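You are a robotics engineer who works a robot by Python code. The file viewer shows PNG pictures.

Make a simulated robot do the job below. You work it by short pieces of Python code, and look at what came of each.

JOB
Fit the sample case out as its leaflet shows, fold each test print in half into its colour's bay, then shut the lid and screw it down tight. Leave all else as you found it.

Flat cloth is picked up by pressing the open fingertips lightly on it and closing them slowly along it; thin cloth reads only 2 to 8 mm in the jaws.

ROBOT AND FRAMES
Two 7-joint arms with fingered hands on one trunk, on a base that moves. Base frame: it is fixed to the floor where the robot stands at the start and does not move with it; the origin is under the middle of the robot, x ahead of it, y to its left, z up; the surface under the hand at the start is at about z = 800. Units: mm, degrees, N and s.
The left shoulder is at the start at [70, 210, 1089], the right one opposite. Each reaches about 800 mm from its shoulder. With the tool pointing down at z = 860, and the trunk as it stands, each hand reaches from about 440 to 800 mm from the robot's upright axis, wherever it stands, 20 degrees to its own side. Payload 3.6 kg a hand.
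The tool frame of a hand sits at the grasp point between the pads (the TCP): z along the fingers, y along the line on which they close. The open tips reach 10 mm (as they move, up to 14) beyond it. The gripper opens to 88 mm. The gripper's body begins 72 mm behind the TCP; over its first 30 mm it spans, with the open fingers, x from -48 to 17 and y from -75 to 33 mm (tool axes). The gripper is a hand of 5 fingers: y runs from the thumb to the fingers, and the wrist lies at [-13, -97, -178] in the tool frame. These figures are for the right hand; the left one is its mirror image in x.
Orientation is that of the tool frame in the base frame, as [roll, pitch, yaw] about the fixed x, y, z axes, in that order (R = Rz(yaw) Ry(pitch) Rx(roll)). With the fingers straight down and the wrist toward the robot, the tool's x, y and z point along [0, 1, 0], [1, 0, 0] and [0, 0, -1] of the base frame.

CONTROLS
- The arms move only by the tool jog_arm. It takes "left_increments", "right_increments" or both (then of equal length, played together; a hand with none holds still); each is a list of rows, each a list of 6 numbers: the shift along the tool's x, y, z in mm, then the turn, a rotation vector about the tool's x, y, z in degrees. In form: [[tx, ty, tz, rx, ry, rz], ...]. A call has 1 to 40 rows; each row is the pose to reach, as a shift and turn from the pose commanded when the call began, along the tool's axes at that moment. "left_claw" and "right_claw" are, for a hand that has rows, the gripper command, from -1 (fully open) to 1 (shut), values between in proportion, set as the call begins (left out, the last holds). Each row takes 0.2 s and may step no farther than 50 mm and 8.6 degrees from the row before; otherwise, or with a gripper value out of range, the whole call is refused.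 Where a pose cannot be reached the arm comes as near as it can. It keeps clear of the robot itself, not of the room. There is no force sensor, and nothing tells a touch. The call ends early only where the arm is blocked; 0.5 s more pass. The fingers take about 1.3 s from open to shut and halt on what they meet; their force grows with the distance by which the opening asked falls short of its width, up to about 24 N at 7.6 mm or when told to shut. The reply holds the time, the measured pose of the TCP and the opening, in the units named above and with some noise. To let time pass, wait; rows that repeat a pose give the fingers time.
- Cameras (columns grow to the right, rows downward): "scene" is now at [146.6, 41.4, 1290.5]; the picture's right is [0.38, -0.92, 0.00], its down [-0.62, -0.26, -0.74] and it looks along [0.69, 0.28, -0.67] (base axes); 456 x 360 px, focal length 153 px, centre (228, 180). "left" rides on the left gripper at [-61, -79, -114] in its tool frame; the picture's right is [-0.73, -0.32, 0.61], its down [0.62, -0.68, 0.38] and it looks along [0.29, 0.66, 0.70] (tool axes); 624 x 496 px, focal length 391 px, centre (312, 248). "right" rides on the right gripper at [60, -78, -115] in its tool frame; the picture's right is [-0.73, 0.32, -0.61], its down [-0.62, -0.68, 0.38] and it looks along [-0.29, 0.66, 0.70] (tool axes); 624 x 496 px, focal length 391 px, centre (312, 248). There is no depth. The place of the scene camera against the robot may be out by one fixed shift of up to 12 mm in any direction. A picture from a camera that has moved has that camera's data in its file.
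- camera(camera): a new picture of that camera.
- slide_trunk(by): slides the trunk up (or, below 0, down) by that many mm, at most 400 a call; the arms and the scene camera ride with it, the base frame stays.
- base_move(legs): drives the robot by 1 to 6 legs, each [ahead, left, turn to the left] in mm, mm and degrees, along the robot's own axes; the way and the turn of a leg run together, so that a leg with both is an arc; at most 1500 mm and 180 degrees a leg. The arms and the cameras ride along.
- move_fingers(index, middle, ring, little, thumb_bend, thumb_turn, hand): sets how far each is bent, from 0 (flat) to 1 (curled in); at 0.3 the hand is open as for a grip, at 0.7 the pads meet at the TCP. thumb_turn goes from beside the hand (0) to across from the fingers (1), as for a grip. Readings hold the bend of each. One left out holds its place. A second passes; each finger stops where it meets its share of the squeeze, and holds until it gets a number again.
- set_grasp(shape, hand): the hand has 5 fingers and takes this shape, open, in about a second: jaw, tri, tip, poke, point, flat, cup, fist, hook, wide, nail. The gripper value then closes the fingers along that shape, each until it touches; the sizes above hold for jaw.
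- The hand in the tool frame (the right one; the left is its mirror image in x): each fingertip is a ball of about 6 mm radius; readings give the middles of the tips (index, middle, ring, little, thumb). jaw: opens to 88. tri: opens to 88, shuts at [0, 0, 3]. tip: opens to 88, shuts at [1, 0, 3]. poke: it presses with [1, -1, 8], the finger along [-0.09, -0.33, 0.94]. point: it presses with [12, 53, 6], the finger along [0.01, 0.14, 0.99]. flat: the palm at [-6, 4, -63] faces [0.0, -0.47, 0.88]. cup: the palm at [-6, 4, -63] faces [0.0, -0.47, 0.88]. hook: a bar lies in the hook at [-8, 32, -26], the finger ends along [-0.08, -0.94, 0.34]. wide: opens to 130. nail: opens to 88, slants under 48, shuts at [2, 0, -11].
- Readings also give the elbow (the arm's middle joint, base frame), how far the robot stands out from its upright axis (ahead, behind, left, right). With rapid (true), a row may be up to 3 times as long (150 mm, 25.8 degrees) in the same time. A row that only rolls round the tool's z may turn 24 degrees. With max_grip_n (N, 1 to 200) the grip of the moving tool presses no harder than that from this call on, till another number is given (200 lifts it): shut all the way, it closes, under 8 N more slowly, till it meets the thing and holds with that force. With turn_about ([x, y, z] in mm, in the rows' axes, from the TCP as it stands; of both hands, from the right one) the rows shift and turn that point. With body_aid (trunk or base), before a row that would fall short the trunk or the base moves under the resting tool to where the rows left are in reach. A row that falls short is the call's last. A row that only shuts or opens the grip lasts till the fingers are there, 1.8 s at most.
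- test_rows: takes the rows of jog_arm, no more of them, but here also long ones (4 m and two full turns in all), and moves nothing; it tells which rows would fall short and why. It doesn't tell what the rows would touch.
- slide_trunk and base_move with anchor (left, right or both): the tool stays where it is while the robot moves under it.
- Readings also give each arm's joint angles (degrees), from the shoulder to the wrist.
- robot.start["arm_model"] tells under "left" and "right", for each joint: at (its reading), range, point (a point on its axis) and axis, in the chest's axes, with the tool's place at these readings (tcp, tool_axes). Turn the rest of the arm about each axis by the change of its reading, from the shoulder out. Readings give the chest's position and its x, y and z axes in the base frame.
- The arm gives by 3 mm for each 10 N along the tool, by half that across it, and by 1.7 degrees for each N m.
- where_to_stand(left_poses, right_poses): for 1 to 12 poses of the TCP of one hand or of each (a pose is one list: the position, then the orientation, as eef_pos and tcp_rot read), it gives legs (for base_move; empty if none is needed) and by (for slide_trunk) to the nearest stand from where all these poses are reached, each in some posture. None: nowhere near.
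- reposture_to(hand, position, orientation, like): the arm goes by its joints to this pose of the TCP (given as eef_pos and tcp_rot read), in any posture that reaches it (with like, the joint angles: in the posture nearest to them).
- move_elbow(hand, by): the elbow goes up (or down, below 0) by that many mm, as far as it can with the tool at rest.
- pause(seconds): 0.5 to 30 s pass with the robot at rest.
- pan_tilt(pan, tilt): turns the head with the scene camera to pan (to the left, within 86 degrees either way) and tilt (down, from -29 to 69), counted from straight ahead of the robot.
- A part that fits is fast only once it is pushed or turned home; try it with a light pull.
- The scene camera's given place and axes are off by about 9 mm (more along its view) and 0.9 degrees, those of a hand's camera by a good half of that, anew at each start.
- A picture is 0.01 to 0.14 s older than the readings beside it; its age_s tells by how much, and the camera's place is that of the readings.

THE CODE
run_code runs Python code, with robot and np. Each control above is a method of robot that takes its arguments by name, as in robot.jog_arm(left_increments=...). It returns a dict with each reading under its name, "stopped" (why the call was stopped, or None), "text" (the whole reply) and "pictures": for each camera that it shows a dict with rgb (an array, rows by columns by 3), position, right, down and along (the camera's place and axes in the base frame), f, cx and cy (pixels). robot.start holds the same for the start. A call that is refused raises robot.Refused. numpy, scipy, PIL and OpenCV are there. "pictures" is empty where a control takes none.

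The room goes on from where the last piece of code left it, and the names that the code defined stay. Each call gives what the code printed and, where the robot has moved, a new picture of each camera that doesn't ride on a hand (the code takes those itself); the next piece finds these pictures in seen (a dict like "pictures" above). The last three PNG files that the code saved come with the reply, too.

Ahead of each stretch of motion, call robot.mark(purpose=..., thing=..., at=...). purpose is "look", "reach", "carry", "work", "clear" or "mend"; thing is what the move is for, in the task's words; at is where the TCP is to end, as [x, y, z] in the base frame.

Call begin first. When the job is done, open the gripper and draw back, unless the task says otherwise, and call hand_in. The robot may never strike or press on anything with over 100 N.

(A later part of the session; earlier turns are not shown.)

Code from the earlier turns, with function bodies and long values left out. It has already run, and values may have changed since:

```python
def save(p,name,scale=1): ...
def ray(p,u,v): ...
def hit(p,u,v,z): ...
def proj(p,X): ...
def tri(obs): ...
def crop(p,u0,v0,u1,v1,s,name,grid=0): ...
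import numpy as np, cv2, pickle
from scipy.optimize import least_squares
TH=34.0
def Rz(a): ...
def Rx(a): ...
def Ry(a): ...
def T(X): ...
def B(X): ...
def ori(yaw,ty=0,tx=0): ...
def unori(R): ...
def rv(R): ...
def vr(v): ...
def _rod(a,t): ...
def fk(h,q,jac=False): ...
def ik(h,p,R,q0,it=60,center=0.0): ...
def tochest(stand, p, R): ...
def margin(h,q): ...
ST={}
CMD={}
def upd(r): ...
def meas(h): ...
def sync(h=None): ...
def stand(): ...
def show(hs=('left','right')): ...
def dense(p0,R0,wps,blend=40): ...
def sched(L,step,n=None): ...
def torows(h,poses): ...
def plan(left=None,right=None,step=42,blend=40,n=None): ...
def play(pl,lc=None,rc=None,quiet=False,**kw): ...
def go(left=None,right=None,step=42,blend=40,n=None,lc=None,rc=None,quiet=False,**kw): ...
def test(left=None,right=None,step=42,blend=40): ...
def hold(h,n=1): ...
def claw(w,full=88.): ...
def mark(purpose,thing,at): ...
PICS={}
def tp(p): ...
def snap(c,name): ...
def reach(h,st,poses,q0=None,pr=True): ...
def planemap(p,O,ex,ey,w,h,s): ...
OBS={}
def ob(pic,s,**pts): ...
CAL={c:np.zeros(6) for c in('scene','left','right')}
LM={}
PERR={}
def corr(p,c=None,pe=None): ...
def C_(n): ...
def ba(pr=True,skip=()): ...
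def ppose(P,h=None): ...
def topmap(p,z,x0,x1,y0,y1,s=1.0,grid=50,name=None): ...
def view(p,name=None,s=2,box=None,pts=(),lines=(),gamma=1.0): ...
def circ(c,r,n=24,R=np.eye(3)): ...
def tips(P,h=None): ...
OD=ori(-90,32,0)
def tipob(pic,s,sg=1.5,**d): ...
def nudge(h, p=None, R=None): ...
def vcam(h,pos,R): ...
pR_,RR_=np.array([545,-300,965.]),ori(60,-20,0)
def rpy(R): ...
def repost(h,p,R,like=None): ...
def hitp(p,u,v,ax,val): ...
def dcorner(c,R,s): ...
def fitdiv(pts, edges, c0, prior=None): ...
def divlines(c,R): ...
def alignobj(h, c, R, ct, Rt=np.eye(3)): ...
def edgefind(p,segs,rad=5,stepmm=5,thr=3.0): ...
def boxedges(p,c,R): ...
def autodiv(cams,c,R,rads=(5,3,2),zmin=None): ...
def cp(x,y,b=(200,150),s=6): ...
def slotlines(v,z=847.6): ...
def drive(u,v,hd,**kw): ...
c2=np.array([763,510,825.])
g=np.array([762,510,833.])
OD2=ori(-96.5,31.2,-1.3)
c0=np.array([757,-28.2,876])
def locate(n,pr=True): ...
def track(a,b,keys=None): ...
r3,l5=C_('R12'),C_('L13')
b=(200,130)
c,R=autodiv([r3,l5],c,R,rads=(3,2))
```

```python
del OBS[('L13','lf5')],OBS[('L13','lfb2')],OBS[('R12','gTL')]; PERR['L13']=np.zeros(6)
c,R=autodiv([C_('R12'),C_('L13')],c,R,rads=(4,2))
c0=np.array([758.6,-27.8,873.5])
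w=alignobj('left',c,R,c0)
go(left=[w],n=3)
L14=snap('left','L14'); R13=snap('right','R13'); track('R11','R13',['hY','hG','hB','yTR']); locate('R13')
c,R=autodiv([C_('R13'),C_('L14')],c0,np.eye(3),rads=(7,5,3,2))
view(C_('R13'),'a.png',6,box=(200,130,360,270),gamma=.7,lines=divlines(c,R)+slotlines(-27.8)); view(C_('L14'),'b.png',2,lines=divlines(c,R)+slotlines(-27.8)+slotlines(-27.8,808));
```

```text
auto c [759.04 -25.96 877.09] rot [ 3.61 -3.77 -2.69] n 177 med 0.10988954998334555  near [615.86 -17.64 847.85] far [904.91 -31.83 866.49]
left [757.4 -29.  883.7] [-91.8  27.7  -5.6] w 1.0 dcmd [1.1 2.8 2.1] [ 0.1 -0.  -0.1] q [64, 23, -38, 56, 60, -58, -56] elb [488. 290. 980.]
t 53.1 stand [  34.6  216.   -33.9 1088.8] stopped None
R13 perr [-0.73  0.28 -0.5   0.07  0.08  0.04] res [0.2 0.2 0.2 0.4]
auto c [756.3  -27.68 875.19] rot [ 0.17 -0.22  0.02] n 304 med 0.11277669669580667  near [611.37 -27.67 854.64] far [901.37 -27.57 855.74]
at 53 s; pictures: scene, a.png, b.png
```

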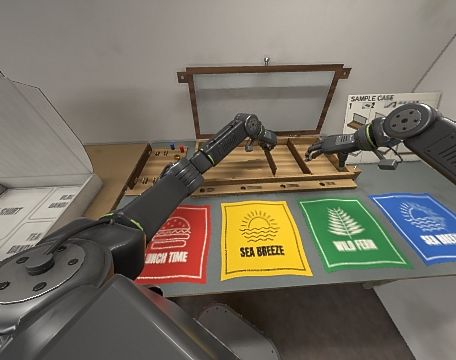

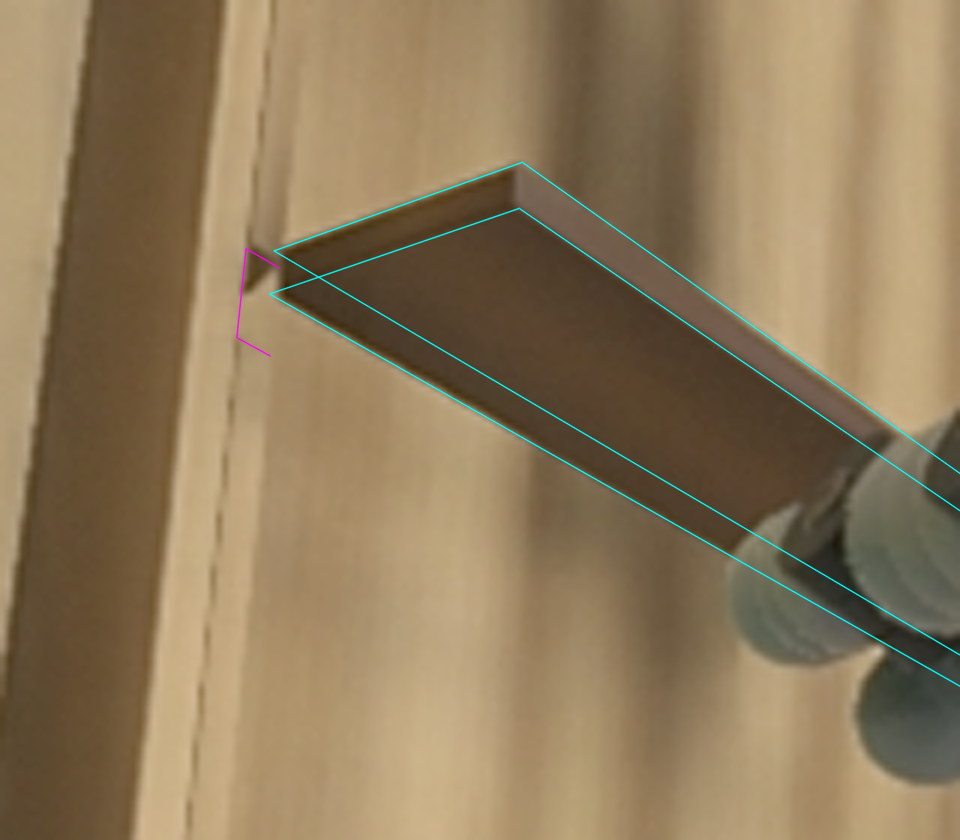

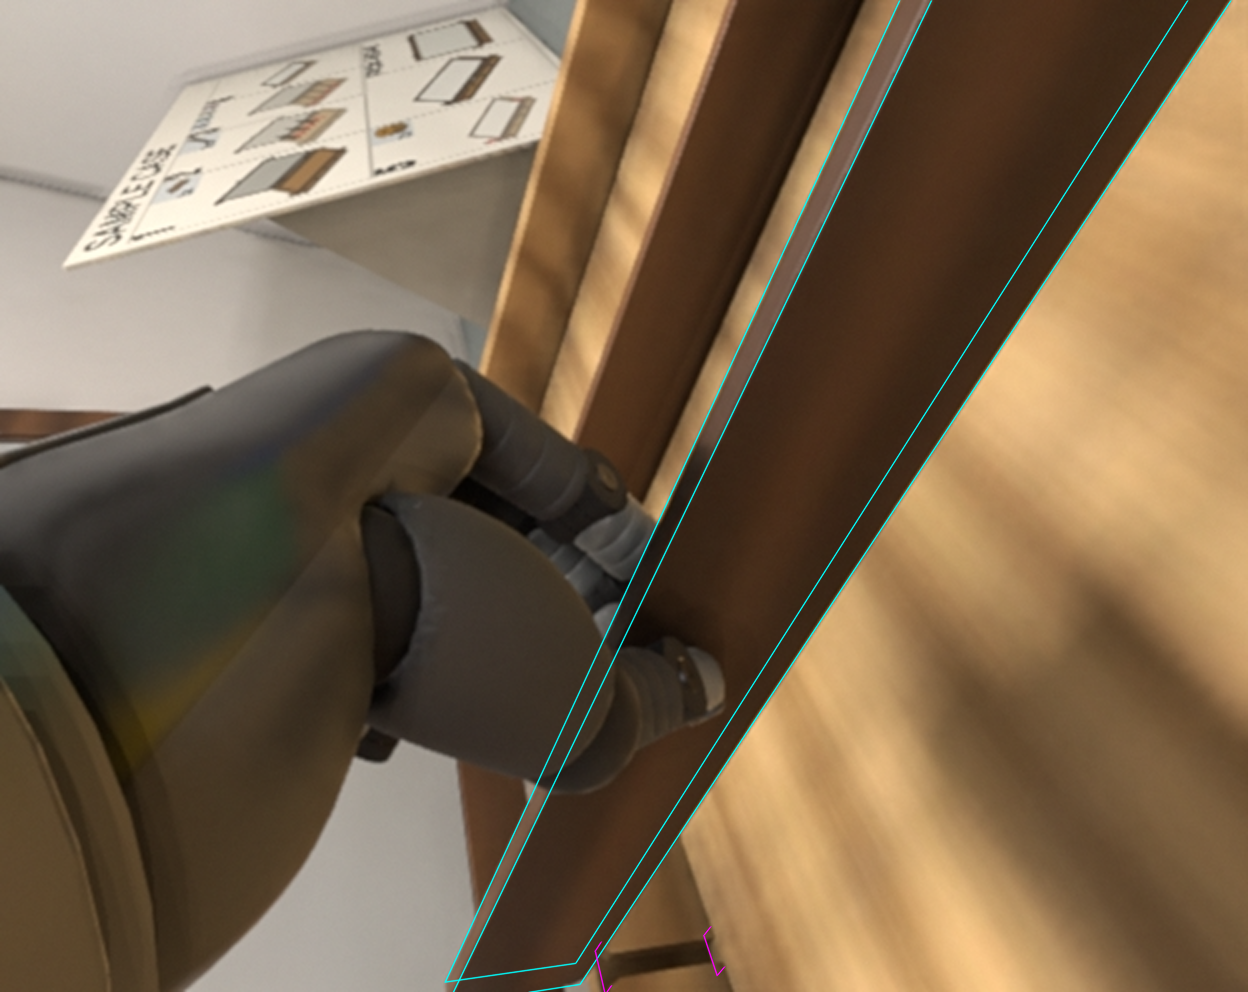

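```python
mark("work","second divider",(758,-28,835))
p,R=CMD['left']
go(left=[(p+[2.1,0,-4],R),(p+[2.1,0,-16],R)],n=4,blend=1)
L15=snap('left','L15'); R14=snap('right','R14'); track('R11','R14',['hY','hG','hB','yTR']); locate('R14')
c,R_=autodiv([C_('R14'),C_('L15')],np.array([758.4,-27.7,859.2]),np.eye(3),rads=(7,5,3,2))
view(C_('R14'),'a.png',6,box=(200,130,360,270),gamma=.7); view(C_('L15'),'b.png',2,lines=divlines(c,R_));
```

```text
left [756.5 -31.2 873.7] [-91.4  28.2  -6.1] w 1.1 dcmd [-2.   0.5  8.1] [-0.3 -0.5  0.1] q [63, 23, -38, 55, 60, -56, -57] elb [484. 289. 980.]
t 54.3 stand [  32.   217.6  -33.9 1089.3] stopped None
R14 perr [-0.06  0.58 -1.08  0.1   0.06 -0.05] res [0.1 0.2 0.3]
auto c [757.74 -29.6  859.46] rot [ 4.58 -0.06  0.25] n 60 med 0.4275380555419661  near [612.76 -28.64 839.34] far [902.76 -27.37 839.71]
at 54 s; pictures: scene, a.png, b.png
```

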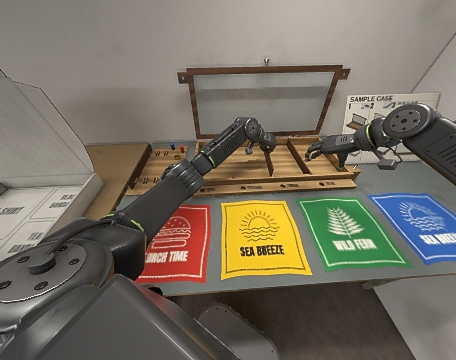

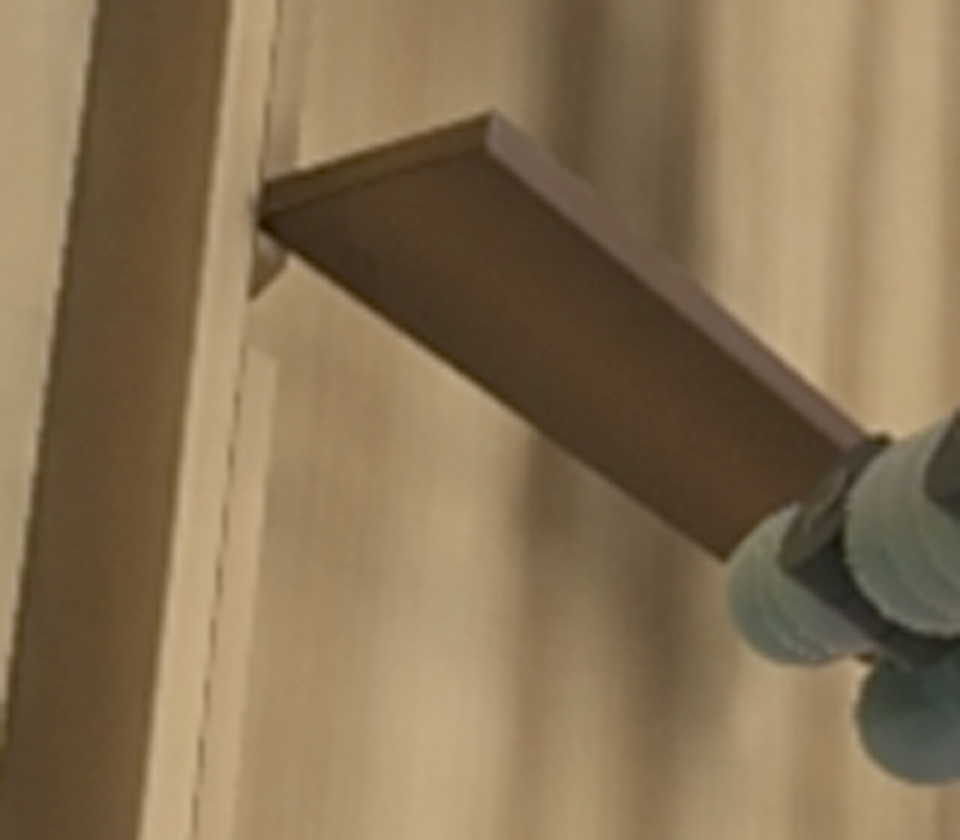

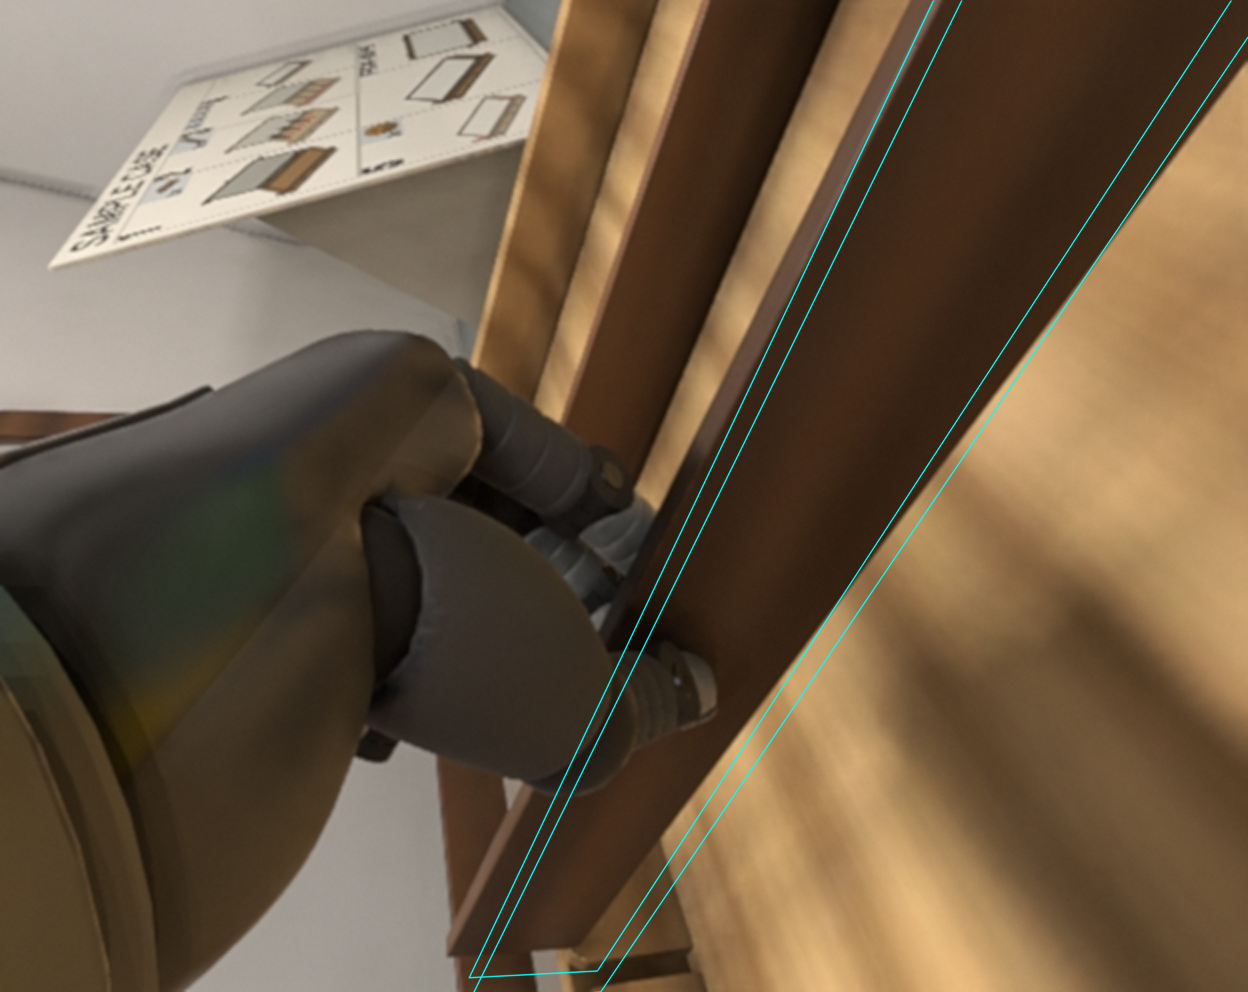

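```python
mark("mend","second divider",(759,-29,882))
p,R=CMD['left']
go(left=[(p+[0,0,14],R)],n=3)
print(ST['left_fingertips'])
L16=snap('left','L16'); R15=snap('right','R15'); track('R11','R15',['hY','hG','hB','yTR']); locate('R15')
view(C_('R15'),'a.png',6,box=(200,130,360,270),gamma=.7); view(C_('L16'),'b.png',2);
```

```text
left [759.7 -28.5 880.5] [-91.7  27.9  -5.7] w 1.8 dcmd [1.2 3.3 0.9] [ 0.  -0.2 -0.1] q [64, 23, -38, 56, 60, -58, -56] elb [486. 290. 978.]
t 55.4 stand [  35.6  216.8  -33.8 1089.3] stopped None
[[-7.5, 5.0, 2.8], [7.1, 6.0, 2.4], [22.3, -2.8, -54.5], [31.0, -5.3, -58.5], [1.3, -7.6, 1.3]]
R15 perr [ 0.11  1.3  -0.55  0.14  0.02  0.02] res [0.1 0.1 0.2]
at 55 s; pictures: scene, a.png, b.png
```

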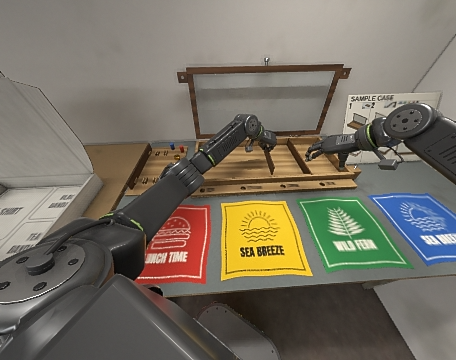

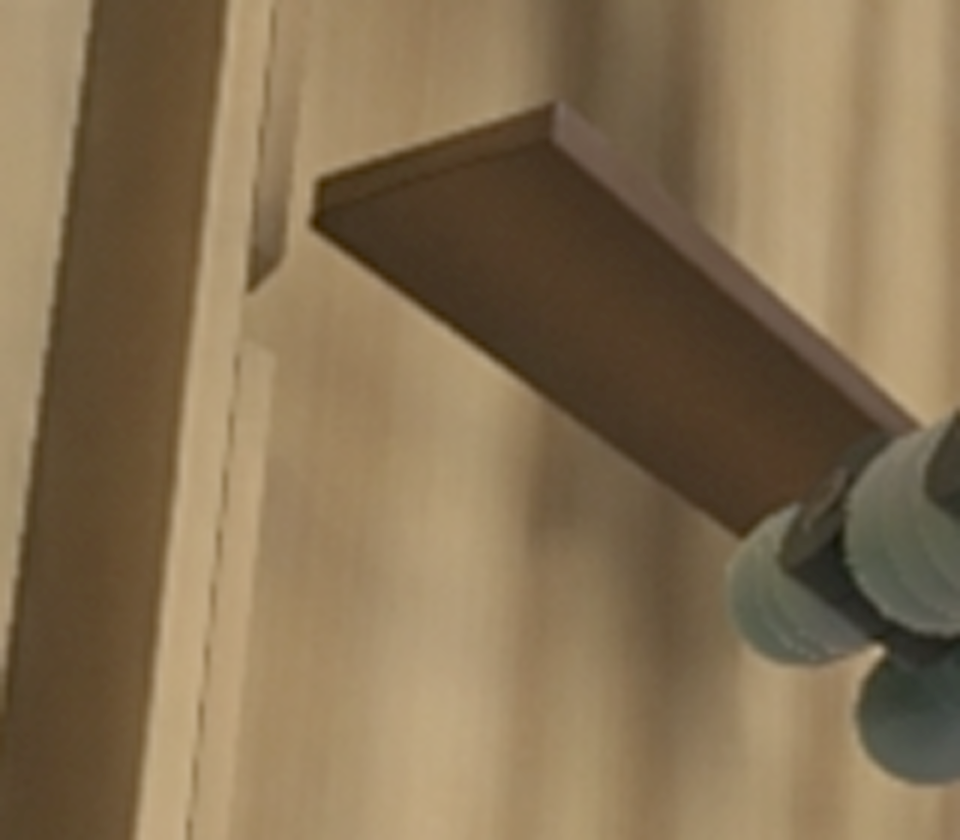

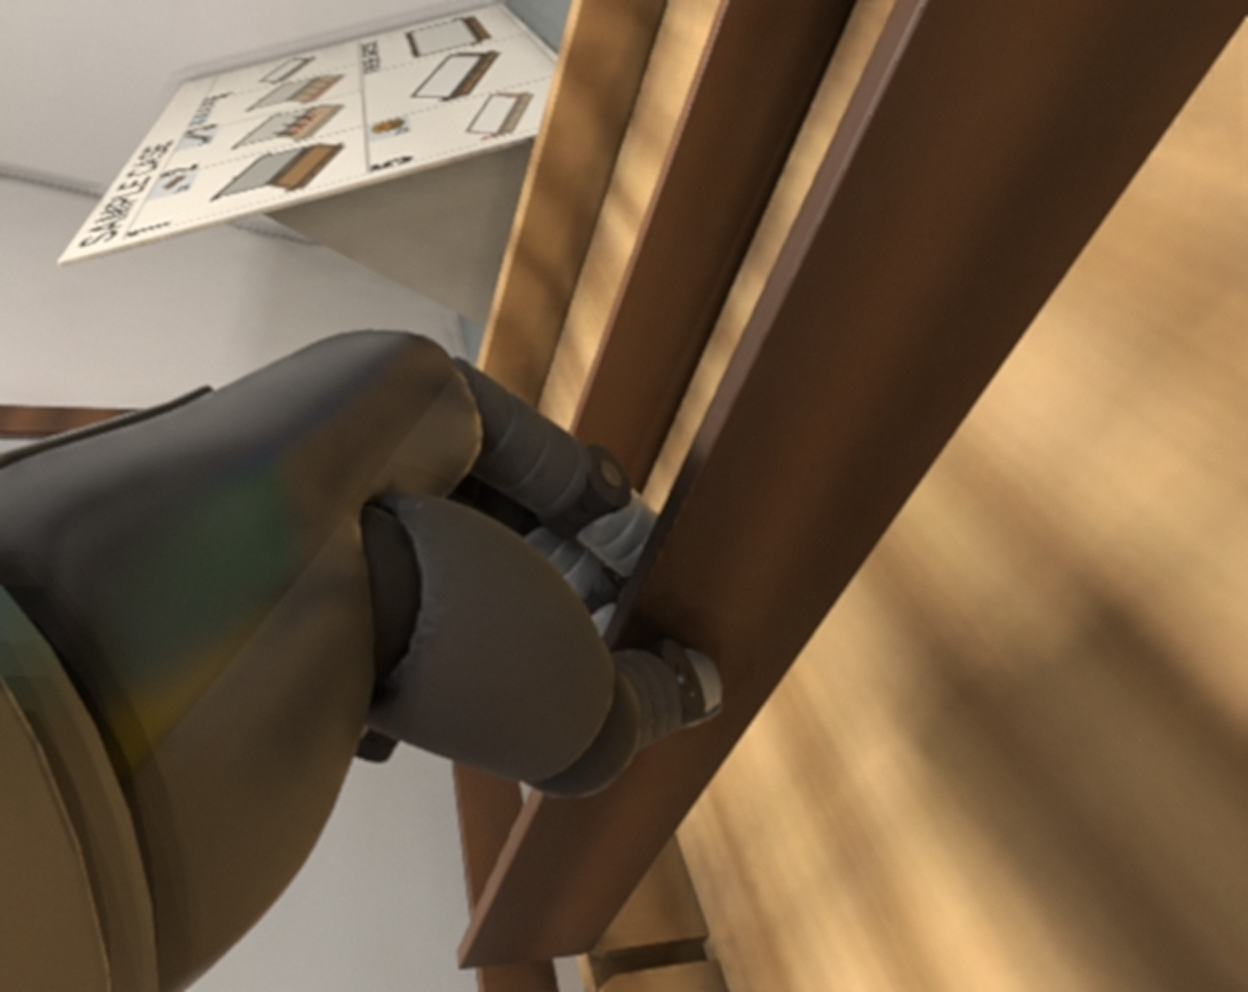

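```python
r3,l5=C_('R15'),C_('L16'); b=(200,130)
c,R=fitdiv([(r3,(-1,1,1),cp(560,97,b)),(r3,(-1,-1,1),cp(551,142,b)),(l5,(1,1,1),(231.5,484))],
 [(r3,(1,1),cp(918,425,b)),(r3,(-1,1),cp(875,432,b)),(r3,(-1,-1),cp(738,537,b)),(r3,(-1,-1),cp(315,228,b)),(l5,(1,1),(464,0)),(l5,(-1,1),(448,0)),(l5,(-1,1),(229,474)),(l5,(1,-1),(624,8)),(l5,(1,-1),(300,470))],c0)
c,R=autodiv([r3,l5],c,R,rads=(3,2))
view(r3,'a.png',6,box=(200,130,360,270),gamma=.7,lines=divlines(c,R)+slotlines(-27.8)); view(l5,'b.png',6,box=(210,400,410,496),gamma=.7,lines=divlines(c,R)+slotlines(-27.8)+slotlines(-27.8,808));
```

```text
fit c [756.51 -27.4  873.44] rot [ 1.96  1.81 -3.36] res [-0.2  0.1  0.3 -0.1 -0.5 -0.2  0.1  0.8 -0.7 -0.5 -0.1 -0.2  0.6  0.4  0.1]
 near bottom [611.22 -18.28 858.18] far bottom [900.57 -35.11 848.74]
auto c [757.33 -27.25 873.86] rot [ 1.52  1.66 -3.32] n 316 med 0.19462036559038315  near [612.07 -18.38 858.18] far [901.46 -35.04 849.57]
at 55 s; pictures: a.png, b.png
```

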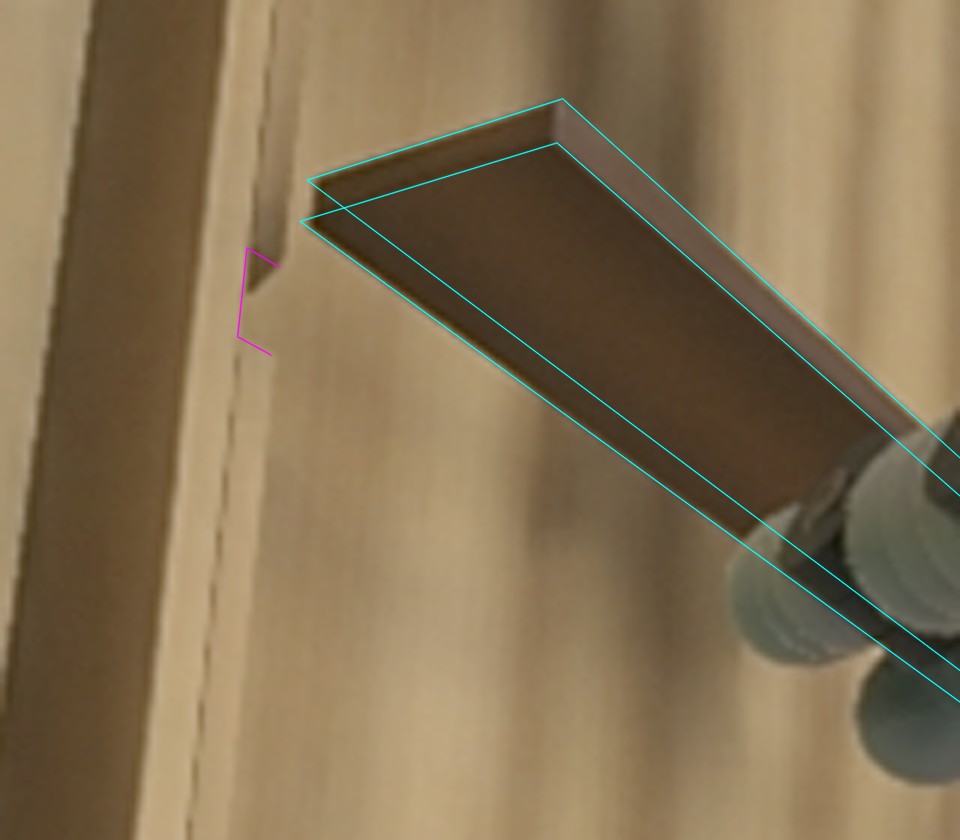

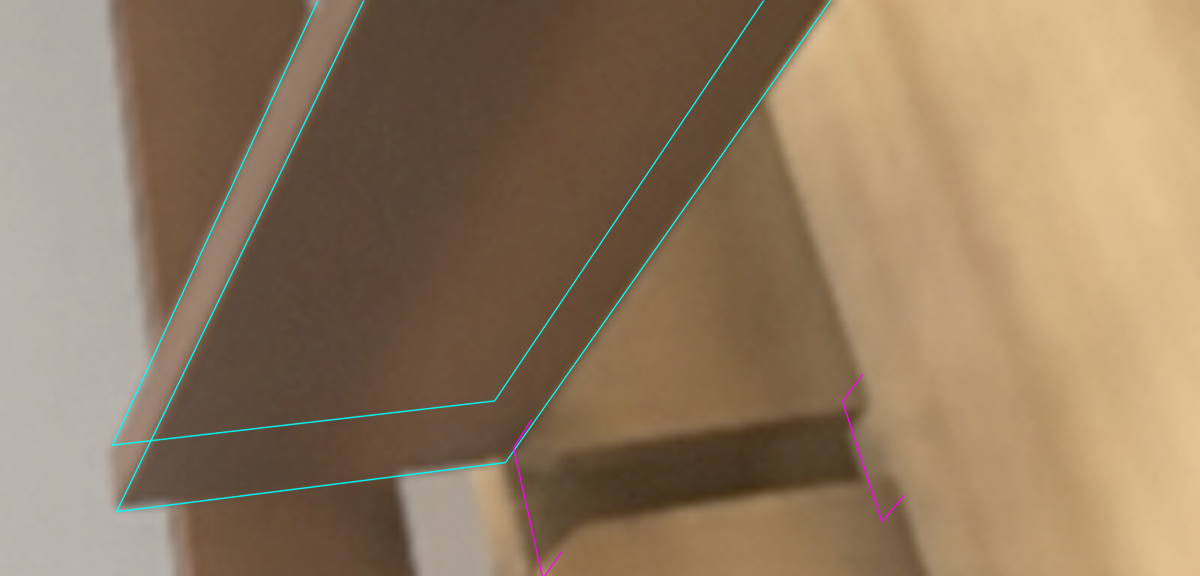

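```python
c0=np.array([758.4,-27.6,872])
w=alignobj('left',c,R,c0)
go(left=[w],n=3)
L17=snap('left','L17'); R16=snap('right','R16'); track('R11','R16',['hY','hG','hB','yTR']); locate('R16')
print(ST['left_fingertips'])
c,R=autodiv([C_('R16'),C_('L17')],c0,np.eye(3),rads=(7,5,3,2))
view(C_('R16'),'a.png',6,box=(200,130,360,270),gamma=.7,lines=divlines(c,R)+slotlines(-27.8)); view(C_('L17'),'b.png',2,lines=divlines(c,R)+slotlines(-27.8));
```

```text
left [760.3 -29.  879.6] [-87.6  29.3  -7.2] w 1.8 dcmd [1.  2.7 1.8] [0.2 0.  0. ] q [62, 24, -38, 59, 56, -55, -51] elb [488. 297. 971.]
t 56.4 stand [  35.7  216.7  -33.9 1089.3] stopped None
R16 perr [-0.01  1.27 -0.52  0.15  0.03  0.01] res [0.  0.2 0.3]
[[-7.5, 5.0, 2.8], [7.1, 6.0, 2.4], [22.3, -2.8, -54.5], [31.0, -5.3, -58.5], [1.3, -7.6, 1.3]]
auto c [758.7  -27.9  871.77] rot [-0.01  0.41 -0.11] n 316 med 0.20797387840540232  near [613.56 -27.64 852.82] far [903.55 -28.17 850.73]
at 56 s; pictures: scene, a.png, b.png
```

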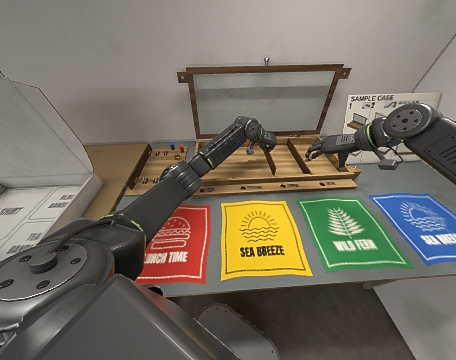

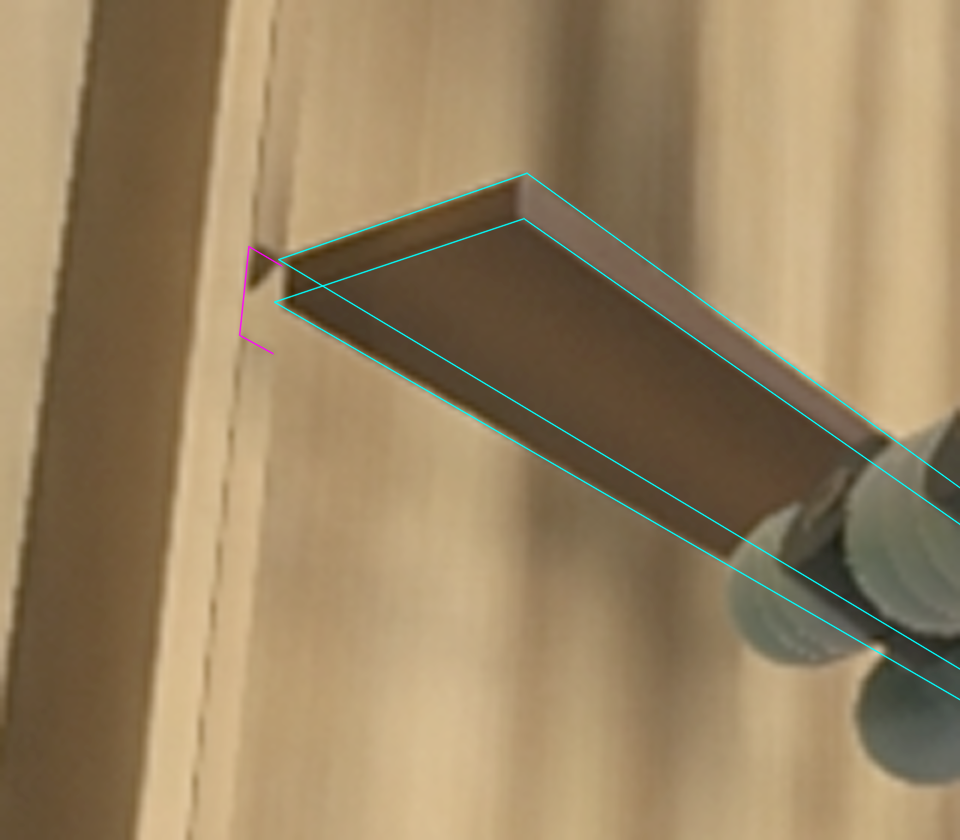

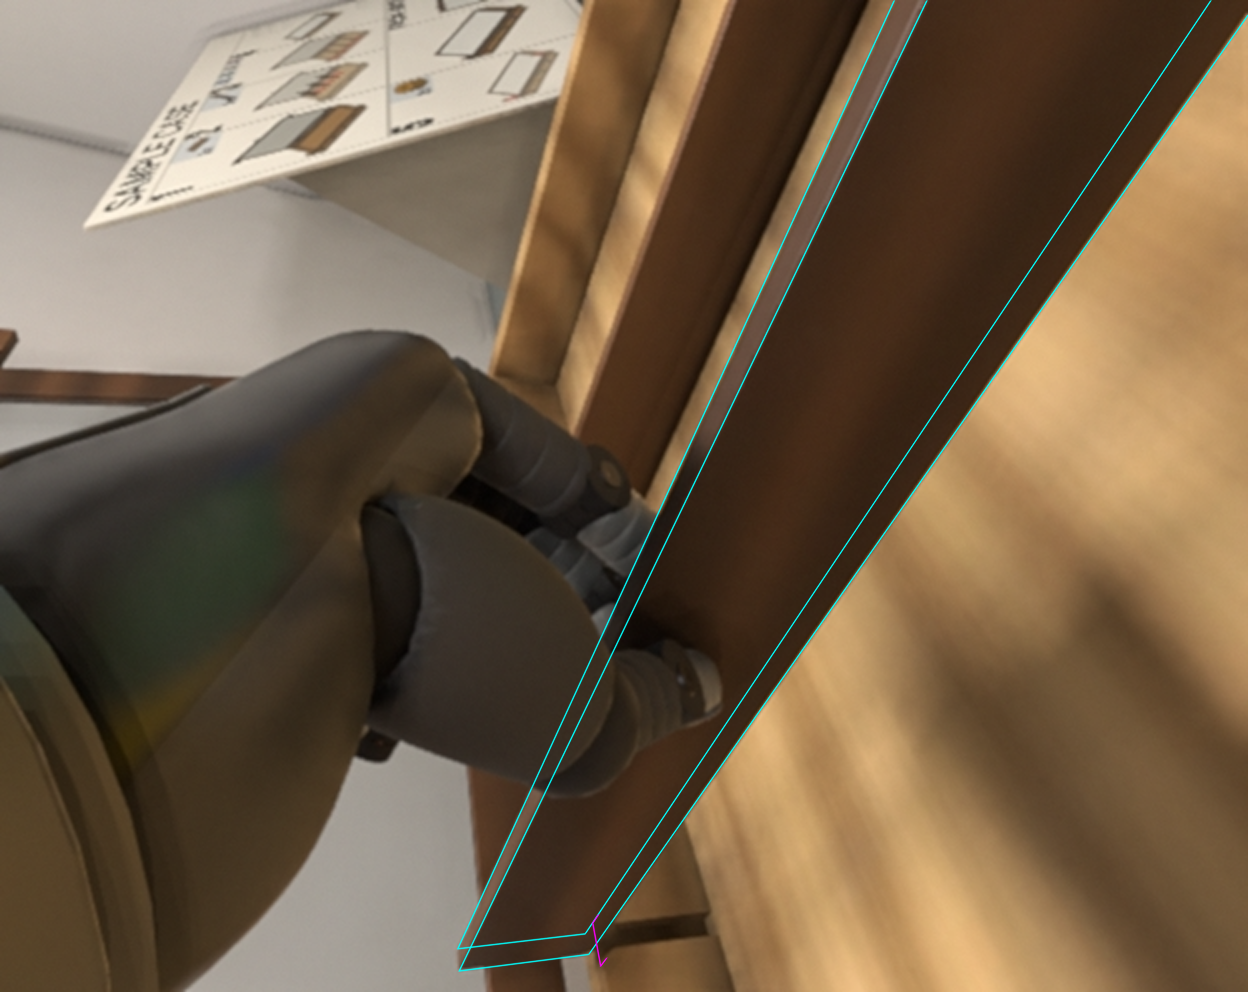

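```python
mark("work","second divider",(760,-29,835))
p,R=CMD['left']
go(left=[(p+[0,0,-11],R)],n=3)
L18=snap('left','L18'); R17=snap('right','R17'); track('R11','R17',['hY','hG','hB','yTR']); locate('R17')
c,R_=autodiv([C_('R17'),C_('L18')],c+[0,0,-11],np.eye(3),rads=(7,5,3,2))
view(C_('R17'),'a.png',6,box=(200,130,360,270),gamma=.7); view(C_('L18'),'b.png',2,lines=divlines(c,R_));
```

```text
left [759.6 -30.5 868.6] [-87.7  29.   -7.3] w 1.8 dcmd [0.2 1.3 1.8] [ 0.1  0.3 -0.1] q [61, 24, -38, 59, 56, -54, -52] elb [483. 295. 968.]
t 57.4 stand [  35.8  216.7  -33.9 1089.3] stopped None
R17 perr [ 0.04  1.18 -0.68  0.14  0.02  0.04] res [0.2 0.2 0.3 0.4]
auto c [759.07 -28.3  860.67] rot [-0.81  2.55 -0.27] n 309 med 0.2162039792501358  near [613.32 -27.85 847.13] far [903.03 -29.32 834.26]
at 57 s; pictures: scene, a.png, b.png
```

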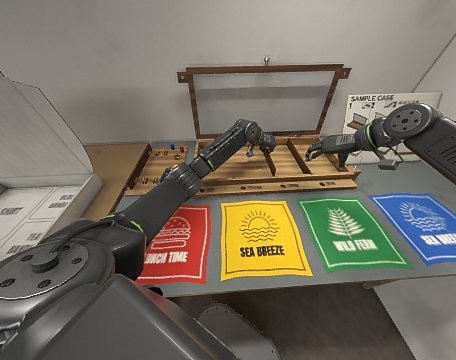

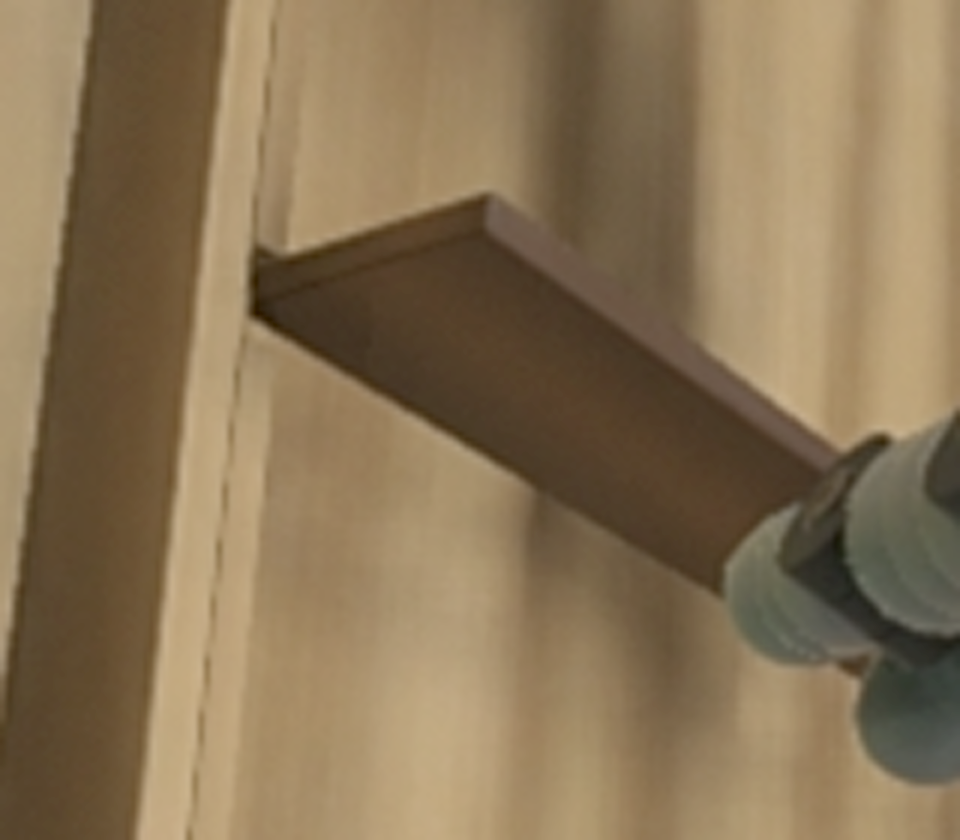

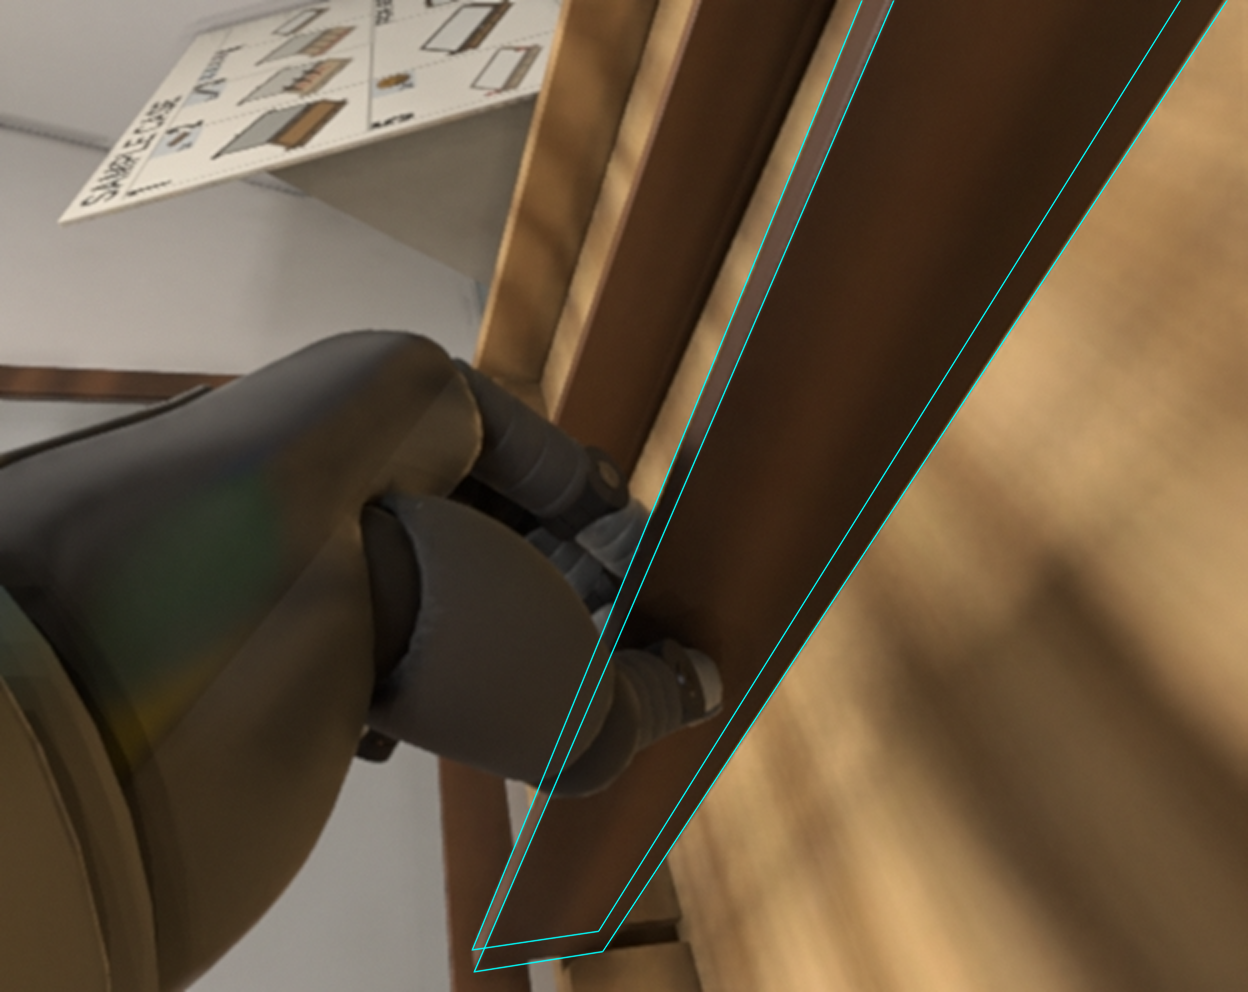

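```python
p,R=CMD['left']
R2_=vr([0,-2,0])@R
play({'left':[(p+[2.2,1,0],R),(p+[2.2,1,0],R),(p+[2.2,1,-4],vr([0,-1,0])@R),(p+[2,1,-9],R2_)]})
L19=snap('left','L19'); R18=snap('right','R18'); track('R11','R18',['hY','hG','hB','yTR']); locate('R18')
c,R_=autodiv([C_('R18'),C_('L19')],np.array([759,-28,852]),np.eye(3),rads=(7,5,3,2))
view(C_('R18'),'a.png',6,box=(200,130,360,270),gamma=.7); view(C_('L19'),'b.png',2,lines=divlines(c,R_));
```

```text
left [762.  -27.8 858.6] [-87.8  31.1  -7.4] w 1.1 dcmd [0.7 3.  0.8] [ 0.2  0.2 -0.3] q [59, 24, -38, 59, 55, -51, -52] elb [480. 300. 960.]
t 58.8 stand [  35.6  216.6  -33.9 1089.3] stopped None
R18 perr [ 0.15  1.17 -0.76  0.13  0.01  0.05] res [0.2 0.1 0.3 0.4]
auto c [759.71 -27.17 849.97] rot [-4.07  2.6  -0.41] n 326 med 0.25021018169311676  near [613.95 -27.32 836.58] far [903.65 -29.86 823.5 ]
at 59 s; pictures: scene, a.png, b.png
```

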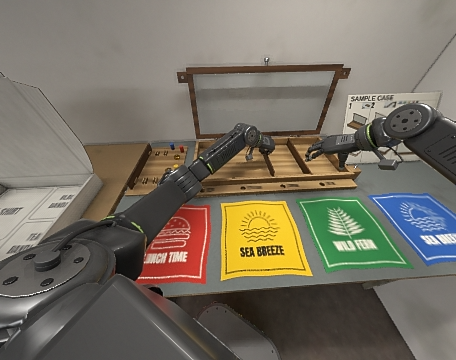

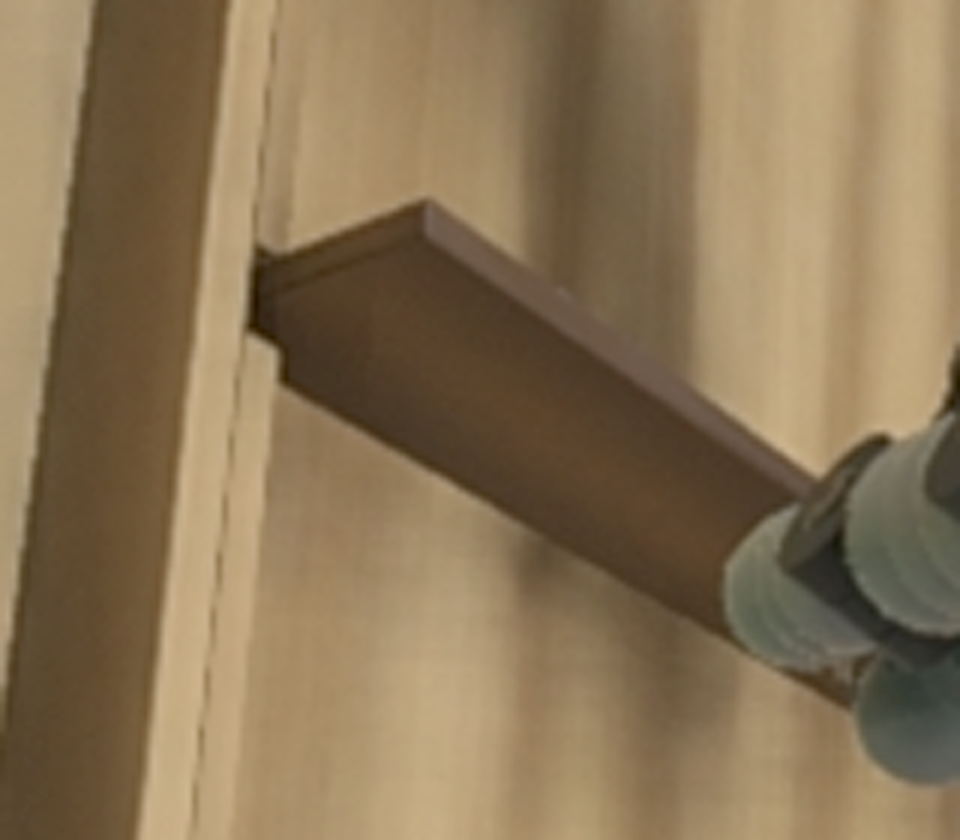

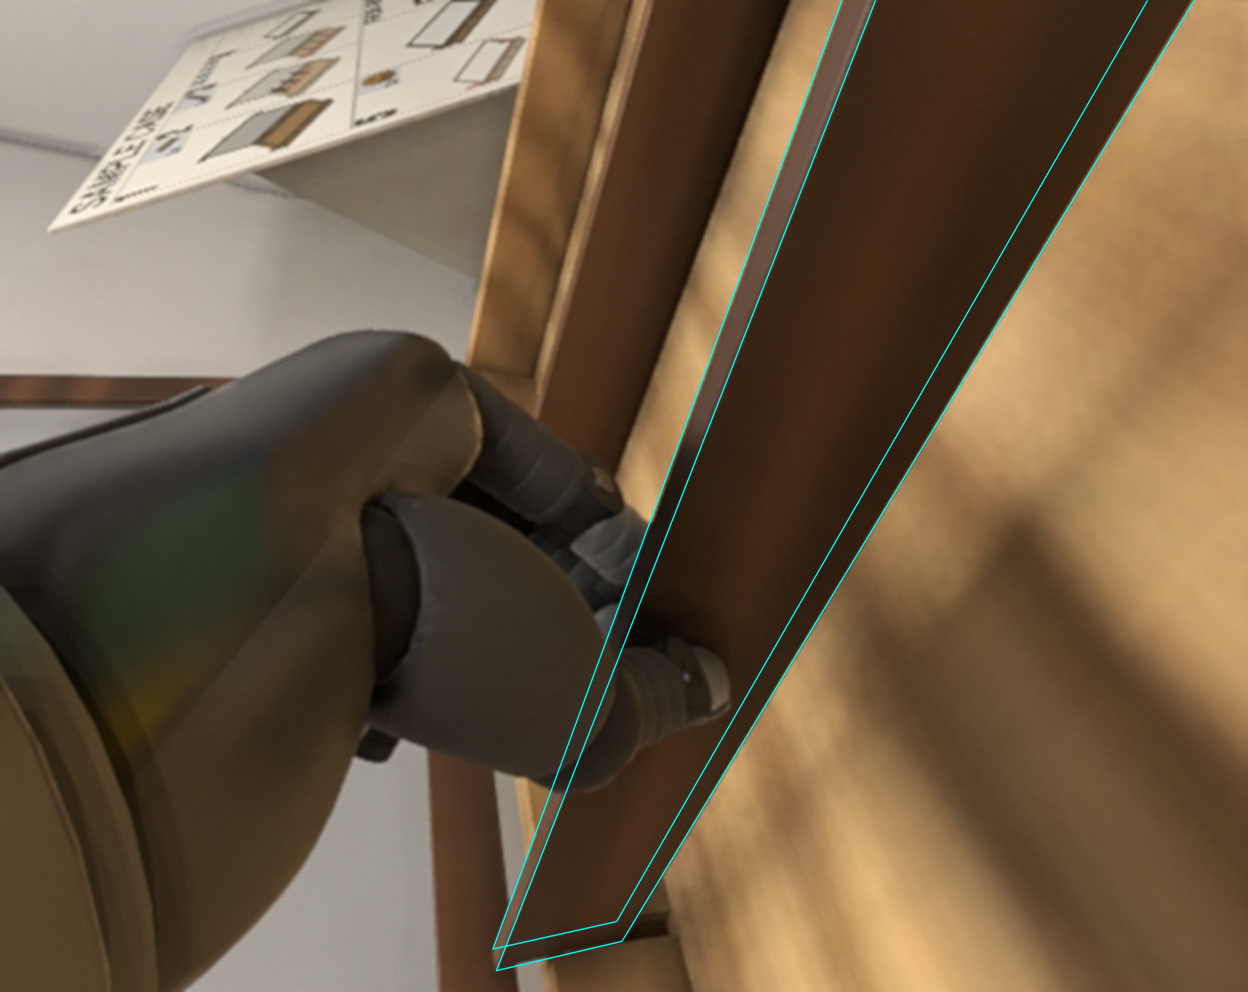

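```python
p,R=CMD['left']
R2_=vr([3,-2.5,0])@R
go(left=[(p+[-.5,-1.2,-9],R2_),(p+[-.5,-1.2,-27],R2_)],n=6,blend=2)
L20=snap('left','L20'); R19=snap('right','R19'); track('R11','R19',['hY','hG','hB','yTR']); locate('R19')
c,R_=autodiv([C_('R19'),C_('L20')],np.array([759,-28,828]),np.eye(3),rads=(7,5,3,2))
view(C_('R19'),'a.png',6,box=(200,130,360,270),gamma=.7); view(C_('L20'),'b.png',2,lines=divlines(c,R_));
```

```text
left [761.2 -29.7 835.6] [-89.2  33.9  -4.4] w 0.4 dcmd [0.3 2.2 4.8] [-0.2  0.  -0.1] q [58, 23, -40, 58, 51, -49, -52] elb [479. 294. 953.]
t 60.6 stand [  35.2  217.   -33.8 1089.4] stopped None
R19 perr [ 0.02  1.36 -0.53  0.13  0.02  0.03] res [0.2 0.2 0.3 0.3]
auto c [758.23 -27.72 827.41] rot [ 0.2   0.11 -0.22] n 332 med 0.2017982054919435  near [613.19 -27.09 807.68] far [903.19 -28.21 807.13]
at 61 s; pictures: scene, a.png, b.png
```

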